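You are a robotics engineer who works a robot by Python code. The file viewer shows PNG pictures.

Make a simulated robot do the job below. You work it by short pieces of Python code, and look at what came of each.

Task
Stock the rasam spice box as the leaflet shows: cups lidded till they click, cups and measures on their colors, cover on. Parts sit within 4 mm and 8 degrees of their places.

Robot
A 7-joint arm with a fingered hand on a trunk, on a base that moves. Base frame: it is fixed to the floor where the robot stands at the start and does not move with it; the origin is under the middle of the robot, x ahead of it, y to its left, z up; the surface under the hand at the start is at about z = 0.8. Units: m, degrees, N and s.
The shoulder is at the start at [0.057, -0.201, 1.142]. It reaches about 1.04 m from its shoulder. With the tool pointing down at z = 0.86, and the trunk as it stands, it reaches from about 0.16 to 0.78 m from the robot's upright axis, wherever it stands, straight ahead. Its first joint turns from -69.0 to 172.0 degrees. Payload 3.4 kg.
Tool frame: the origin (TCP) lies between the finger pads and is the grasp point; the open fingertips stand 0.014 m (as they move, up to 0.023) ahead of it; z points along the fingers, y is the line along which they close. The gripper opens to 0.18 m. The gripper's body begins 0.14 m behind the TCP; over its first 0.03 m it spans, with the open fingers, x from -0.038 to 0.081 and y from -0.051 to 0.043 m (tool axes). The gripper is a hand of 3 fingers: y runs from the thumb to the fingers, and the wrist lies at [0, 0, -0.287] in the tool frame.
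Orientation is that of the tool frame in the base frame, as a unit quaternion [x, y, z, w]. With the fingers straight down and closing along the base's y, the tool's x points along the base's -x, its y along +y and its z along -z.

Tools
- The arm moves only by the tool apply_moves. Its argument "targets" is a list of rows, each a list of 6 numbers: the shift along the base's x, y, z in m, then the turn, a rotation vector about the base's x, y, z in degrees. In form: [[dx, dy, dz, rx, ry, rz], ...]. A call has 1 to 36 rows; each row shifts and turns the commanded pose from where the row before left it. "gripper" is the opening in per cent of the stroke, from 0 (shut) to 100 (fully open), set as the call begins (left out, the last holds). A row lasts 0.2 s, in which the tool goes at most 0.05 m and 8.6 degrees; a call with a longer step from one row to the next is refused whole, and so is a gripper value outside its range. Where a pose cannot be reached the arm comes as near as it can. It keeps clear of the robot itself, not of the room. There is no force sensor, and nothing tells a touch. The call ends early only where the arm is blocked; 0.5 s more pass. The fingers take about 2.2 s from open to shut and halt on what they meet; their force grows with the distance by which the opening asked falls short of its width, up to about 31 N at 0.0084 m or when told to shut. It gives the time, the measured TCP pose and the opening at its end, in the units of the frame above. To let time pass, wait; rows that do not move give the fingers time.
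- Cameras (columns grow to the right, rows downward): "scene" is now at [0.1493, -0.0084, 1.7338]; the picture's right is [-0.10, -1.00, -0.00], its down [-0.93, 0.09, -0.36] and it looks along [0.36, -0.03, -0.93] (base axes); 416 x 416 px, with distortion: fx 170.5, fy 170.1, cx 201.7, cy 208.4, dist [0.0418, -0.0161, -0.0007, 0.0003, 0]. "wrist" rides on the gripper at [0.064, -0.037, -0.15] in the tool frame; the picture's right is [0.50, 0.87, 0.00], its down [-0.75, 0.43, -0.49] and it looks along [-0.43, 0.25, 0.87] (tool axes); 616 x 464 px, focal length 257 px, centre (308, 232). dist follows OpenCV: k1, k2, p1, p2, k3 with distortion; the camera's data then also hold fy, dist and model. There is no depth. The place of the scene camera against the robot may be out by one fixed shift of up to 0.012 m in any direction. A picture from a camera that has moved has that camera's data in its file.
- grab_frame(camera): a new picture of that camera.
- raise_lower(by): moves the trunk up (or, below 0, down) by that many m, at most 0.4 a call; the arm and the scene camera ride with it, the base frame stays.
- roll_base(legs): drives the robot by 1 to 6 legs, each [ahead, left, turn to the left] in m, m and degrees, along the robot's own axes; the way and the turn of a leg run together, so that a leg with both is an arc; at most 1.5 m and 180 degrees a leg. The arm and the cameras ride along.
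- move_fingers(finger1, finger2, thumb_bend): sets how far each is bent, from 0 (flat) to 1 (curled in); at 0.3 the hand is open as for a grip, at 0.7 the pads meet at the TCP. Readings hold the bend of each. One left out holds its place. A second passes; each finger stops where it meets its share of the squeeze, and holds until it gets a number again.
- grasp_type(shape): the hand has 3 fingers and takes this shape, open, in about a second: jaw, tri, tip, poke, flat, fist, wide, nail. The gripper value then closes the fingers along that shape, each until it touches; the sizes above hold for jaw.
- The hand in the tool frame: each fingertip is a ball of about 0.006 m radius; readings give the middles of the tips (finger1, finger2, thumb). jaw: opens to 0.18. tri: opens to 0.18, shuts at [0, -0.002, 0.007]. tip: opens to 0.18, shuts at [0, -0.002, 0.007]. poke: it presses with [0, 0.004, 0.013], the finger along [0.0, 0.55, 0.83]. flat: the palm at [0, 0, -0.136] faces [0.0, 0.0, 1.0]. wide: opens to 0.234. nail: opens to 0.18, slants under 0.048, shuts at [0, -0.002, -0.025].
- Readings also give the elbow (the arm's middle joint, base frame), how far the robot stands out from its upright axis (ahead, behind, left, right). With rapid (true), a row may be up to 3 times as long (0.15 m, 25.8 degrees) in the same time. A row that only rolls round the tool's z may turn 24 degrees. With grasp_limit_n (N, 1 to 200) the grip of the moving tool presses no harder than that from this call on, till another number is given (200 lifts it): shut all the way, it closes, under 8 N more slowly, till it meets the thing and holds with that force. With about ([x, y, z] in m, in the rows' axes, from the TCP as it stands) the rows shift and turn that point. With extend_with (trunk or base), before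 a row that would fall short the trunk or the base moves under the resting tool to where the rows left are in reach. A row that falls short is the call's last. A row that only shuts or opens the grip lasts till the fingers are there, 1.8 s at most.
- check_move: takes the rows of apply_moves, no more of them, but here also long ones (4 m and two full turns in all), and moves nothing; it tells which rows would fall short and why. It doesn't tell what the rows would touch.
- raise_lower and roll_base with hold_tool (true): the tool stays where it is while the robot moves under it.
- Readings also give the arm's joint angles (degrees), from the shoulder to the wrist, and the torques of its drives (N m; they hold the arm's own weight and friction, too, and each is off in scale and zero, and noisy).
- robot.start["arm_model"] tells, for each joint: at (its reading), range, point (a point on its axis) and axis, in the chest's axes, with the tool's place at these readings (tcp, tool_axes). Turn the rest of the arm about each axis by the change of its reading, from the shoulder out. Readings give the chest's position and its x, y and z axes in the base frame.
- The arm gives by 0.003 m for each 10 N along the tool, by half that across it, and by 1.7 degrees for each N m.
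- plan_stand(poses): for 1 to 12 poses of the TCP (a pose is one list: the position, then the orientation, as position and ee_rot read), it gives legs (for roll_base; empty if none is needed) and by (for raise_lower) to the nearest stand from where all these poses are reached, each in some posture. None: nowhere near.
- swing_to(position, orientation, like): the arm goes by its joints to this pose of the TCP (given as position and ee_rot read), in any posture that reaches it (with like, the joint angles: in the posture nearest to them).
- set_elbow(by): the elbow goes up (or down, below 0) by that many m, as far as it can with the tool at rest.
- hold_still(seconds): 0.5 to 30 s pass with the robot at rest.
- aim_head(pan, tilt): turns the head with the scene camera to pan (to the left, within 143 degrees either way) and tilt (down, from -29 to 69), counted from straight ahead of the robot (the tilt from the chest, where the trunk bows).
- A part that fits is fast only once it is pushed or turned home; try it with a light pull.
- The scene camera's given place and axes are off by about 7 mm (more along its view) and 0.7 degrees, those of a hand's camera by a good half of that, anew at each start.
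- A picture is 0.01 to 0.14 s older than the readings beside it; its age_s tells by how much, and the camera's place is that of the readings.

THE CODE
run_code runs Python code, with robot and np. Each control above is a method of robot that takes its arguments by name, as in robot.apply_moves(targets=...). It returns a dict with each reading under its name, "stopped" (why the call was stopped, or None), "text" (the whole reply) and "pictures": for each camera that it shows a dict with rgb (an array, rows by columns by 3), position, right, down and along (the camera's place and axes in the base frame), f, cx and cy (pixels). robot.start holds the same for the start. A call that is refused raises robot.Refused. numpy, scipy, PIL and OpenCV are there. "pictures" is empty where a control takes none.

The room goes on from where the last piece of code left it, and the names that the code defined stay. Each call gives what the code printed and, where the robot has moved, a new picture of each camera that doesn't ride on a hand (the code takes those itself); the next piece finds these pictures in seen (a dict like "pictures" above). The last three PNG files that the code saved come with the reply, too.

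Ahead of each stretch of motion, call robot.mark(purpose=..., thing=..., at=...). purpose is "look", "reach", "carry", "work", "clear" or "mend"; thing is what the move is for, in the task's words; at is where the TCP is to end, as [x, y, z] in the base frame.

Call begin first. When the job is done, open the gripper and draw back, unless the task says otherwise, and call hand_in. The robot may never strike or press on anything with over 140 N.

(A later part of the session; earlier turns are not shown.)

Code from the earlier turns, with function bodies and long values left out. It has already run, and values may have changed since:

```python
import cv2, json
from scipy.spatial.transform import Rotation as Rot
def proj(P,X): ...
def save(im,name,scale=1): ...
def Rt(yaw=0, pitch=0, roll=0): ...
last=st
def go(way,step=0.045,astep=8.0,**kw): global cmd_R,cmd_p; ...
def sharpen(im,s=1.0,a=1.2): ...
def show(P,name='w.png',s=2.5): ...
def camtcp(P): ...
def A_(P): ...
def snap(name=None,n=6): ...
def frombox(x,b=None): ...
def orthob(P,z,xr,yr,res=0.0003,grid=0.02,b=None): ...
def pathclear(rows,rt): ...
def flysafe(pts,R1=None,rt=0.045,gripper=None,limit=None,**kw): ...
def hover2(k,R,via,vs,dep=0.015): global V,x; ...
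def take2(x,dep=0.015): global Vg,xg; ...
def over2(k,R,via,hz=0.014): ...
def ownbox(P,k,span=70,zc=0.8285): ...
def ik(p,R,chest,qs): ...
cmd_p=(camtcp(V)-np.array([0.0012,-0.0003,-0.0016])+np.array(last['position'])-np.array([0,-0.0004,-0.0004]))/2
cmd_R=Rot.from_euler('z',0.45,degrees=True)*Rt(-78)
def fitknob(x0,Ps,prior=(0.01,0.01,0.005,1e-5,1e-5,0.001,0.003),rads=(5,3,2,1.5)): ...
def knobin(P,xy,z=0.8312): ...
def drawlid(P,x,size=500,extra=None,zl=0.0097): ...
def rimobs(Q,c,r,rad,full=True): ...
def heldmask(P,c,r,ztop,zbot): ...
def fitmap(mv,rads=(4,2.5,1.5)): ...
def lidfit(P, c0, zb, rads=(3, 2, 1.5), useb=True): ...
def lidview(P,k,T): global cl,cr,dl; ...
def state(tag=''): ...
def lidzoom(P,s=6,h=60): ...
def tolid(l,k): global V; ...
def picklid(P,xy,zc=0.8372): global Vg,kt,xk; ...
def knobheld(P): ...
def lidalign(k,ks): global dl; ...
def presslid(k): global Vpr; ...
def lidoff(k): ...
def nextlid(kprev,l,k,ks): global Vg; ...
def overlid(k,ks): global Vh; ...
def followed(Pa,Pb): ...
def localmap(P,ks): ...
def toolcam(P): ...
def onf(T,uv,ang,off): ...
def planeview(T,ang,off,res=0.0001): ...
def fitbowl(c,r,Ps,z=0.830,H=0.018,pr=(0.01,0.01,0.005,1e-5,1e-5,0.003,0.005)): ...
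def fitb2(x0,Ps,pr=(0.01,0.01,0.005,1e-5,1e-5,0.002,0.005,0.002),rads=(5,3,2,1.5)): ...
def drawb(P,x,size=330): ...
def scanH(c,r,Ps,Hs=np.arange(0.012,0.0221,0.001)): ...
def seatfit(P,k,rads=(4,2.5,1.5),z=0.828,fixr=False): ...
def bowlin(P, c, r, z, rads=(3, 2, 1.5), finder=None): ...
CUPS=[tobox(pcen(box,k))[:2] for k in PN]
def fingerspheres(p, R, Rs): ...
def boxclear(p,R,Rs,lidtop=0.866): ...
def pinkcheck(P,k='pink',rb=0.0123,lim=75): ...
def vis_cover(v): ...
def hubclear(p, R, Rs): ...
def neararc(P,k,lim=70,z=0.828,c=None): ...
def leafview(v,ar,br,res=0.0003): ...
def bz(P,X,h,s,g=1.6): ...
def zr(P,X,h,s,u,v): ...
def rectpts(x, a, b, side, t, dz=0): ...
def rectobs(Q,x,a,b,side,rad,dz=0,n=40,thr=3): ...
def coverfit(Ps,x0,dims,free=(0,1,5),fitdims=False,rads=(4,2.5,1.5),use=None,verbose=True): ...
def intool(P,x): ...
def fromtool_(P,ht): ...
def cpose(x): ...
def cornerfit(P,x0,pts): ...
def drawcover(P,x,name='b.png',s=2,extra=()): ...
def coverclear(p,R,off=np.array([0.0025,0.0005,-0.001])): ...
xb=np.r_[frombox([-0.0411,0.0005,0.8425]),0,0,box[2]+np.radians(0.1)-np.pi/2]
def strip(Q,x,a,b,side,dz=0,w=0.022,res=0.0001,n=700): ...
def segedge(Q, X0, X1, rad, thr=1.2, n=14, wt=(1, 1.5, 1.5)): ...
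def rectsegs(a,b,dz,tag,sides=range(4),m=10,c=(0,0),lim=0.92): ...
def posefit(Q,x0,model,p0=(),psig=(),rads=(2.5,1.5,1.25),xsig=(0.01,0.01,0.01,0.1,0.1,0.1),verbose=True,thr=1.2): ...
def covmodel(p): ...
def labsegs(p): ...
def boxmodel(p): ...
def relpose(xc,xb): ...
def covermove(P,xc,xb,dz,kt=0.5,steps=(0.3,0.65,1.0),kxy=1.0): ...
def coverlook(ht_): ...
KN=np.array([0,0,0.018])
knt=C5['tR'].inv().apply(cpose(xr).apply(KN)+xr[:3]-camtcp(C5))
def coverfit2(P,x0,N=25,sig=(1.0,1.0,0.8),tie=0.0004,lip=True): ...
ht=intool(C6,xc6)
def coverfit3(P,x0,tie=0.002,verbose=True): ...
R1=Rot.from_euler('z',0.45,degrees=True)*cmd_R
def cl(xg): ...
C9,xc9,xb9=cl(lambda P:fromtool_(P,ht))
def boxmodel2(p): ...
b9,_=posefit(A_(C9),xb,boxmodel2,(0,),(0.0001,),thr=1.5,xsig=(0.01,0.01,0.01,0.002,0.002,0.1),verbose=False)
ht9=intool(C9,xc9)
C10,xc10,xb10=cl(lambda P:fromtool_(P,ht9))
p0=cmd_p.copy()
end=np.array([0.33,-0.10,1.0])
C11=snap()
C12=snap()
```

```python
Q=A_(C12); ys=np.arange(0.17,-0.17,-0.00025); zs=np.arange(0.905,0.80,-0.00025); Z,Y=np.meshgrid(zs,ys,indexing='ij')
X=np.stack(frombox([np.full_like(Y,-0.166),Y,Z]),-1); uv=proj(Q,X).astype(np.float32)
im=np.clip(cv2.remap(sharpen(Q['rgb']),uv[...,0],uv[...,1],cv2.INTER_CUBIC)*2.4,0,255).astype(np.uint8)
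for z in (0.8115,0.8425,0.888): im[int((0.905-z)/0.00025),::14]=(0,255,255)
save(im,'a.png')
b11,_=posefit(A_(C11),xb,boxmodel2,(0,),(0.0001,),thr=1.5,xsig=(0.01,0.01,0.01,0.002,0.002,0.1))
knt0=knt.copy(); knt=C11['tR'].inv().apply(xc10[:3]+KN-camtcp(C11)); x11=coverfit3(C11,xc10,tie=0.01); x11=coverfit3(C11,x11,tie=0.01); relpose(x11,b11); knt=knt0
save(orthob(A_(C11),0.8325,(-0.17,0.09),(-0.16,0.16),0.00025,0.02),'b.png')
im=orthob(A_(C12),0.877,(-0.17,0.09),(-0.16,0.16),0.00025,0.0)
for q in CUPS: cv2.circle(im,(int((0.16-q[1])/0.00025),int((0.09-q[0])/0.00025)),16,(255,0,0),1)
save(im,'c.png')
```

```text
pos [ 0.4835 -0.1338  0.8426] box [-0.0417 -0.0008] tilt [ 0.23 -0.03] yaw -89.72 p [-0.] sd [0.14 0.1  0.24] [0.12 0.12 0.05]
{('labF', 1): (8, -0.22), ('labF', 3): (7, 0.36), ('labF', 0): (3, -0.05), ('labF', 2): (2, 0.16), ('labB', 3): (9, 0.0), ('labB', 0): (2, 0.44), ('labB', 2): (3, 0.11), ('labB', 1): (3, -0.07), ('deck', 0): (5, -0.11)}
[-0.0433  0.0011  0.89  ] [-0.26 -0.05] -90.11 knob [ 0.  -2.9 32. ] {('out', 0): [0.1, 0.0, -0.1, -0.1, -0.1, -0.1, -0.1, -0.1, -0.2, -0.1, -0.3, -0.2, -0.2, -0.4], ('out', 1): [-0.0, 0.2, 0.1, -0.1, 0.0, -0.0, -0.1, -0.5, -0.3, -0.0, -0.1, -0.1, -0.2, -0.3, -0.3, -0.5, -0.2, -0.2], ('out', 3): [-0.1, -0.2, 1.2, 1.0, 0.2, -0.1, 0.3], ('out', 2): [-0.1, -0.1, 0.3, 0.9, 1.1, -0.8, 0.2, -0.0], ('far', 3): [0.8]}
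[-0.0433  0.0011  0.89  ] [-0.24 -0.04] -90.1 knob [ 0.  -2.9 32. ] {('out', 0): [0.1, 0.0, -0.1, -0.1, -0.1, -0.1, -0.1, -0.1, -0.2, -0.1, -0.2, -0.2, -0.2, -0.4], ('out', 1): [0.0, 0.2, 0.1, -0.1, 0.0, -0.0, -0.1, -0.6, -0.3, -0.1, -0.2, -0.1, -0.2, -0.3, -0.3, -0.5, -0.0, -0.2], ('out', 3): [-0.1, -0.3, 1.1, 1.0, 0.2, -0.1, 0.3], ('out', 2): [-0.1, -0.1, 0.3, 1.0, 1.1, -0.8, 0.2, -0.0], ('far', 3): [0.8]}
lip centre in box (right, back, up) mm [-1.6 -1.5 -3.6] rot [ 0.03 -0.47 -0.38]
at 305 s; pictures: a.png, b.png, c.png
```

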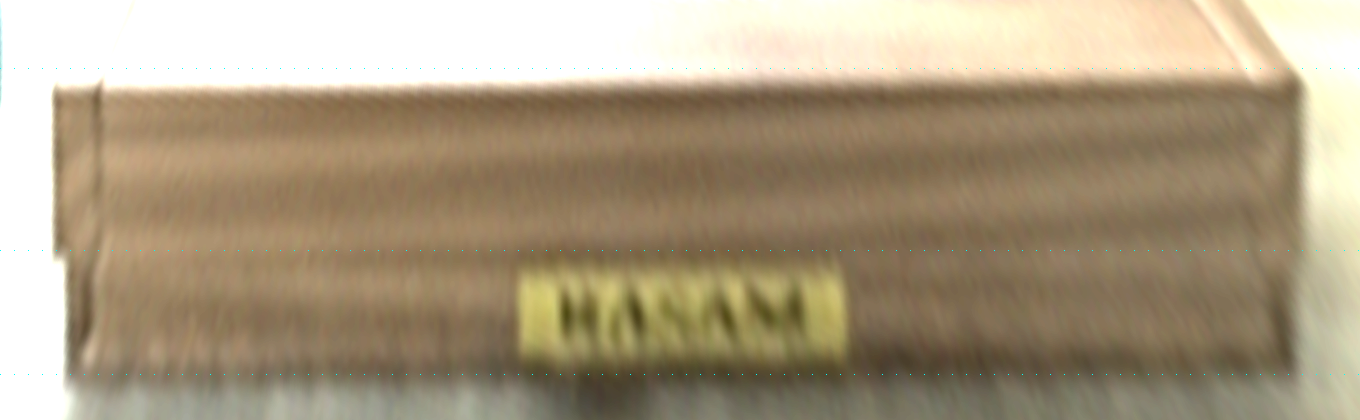

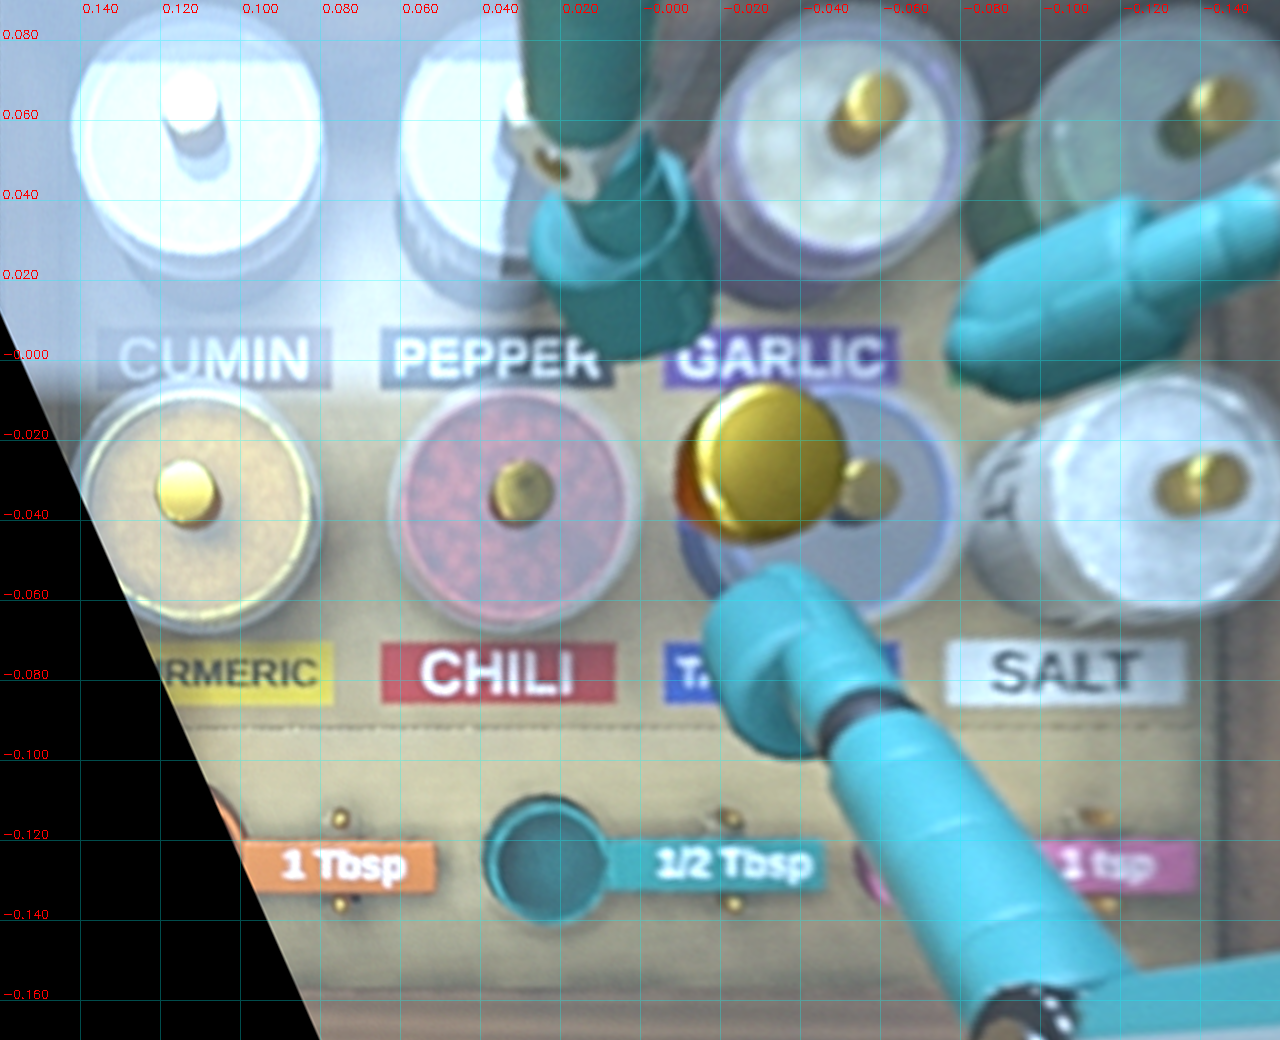

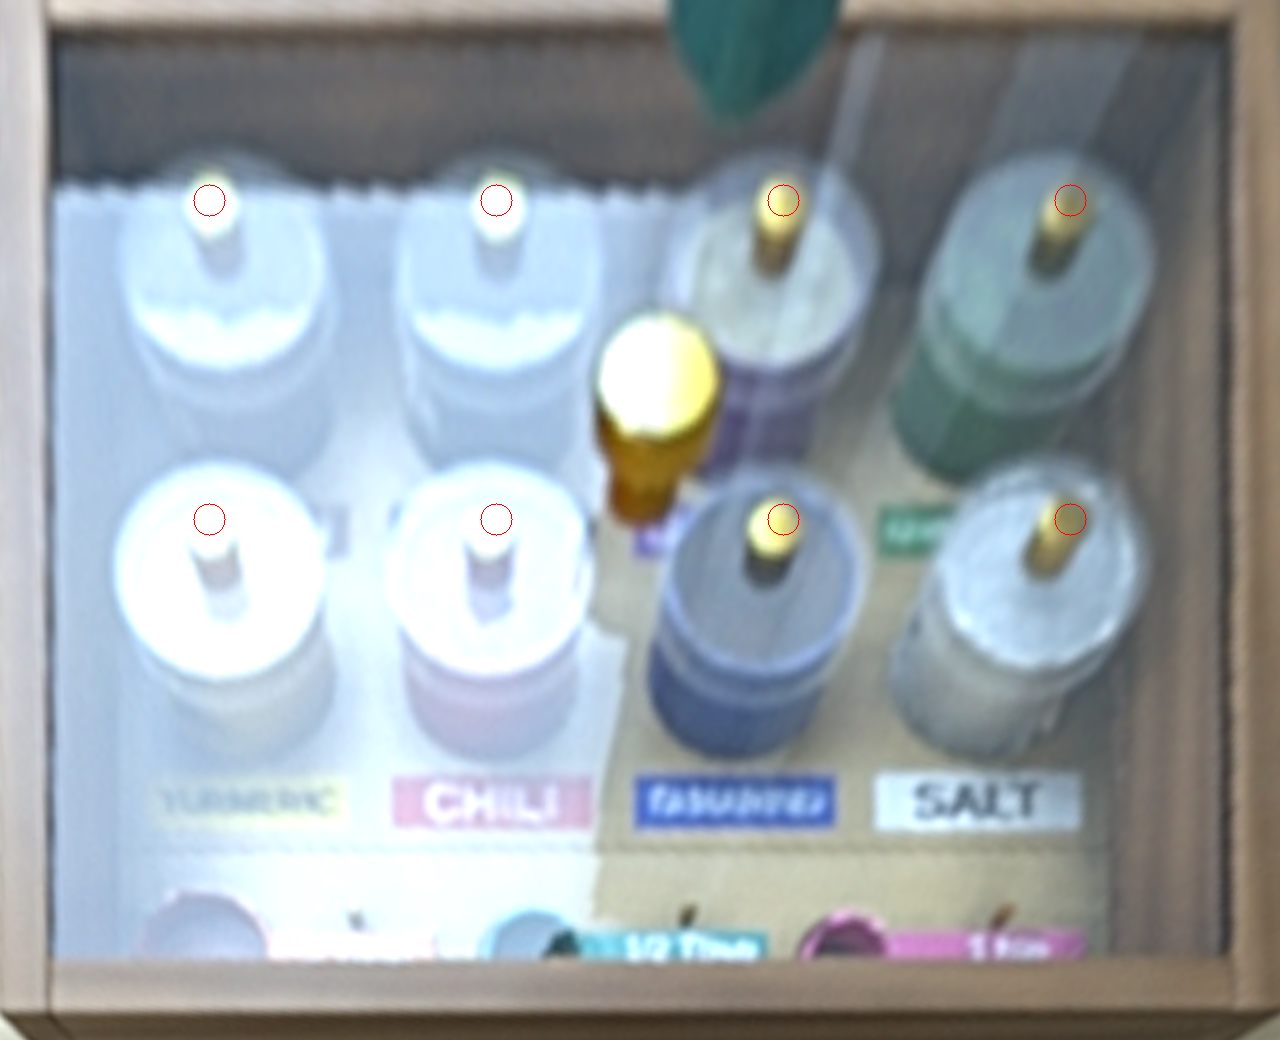

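Request:
hand_in()

```text
Handed in.
```

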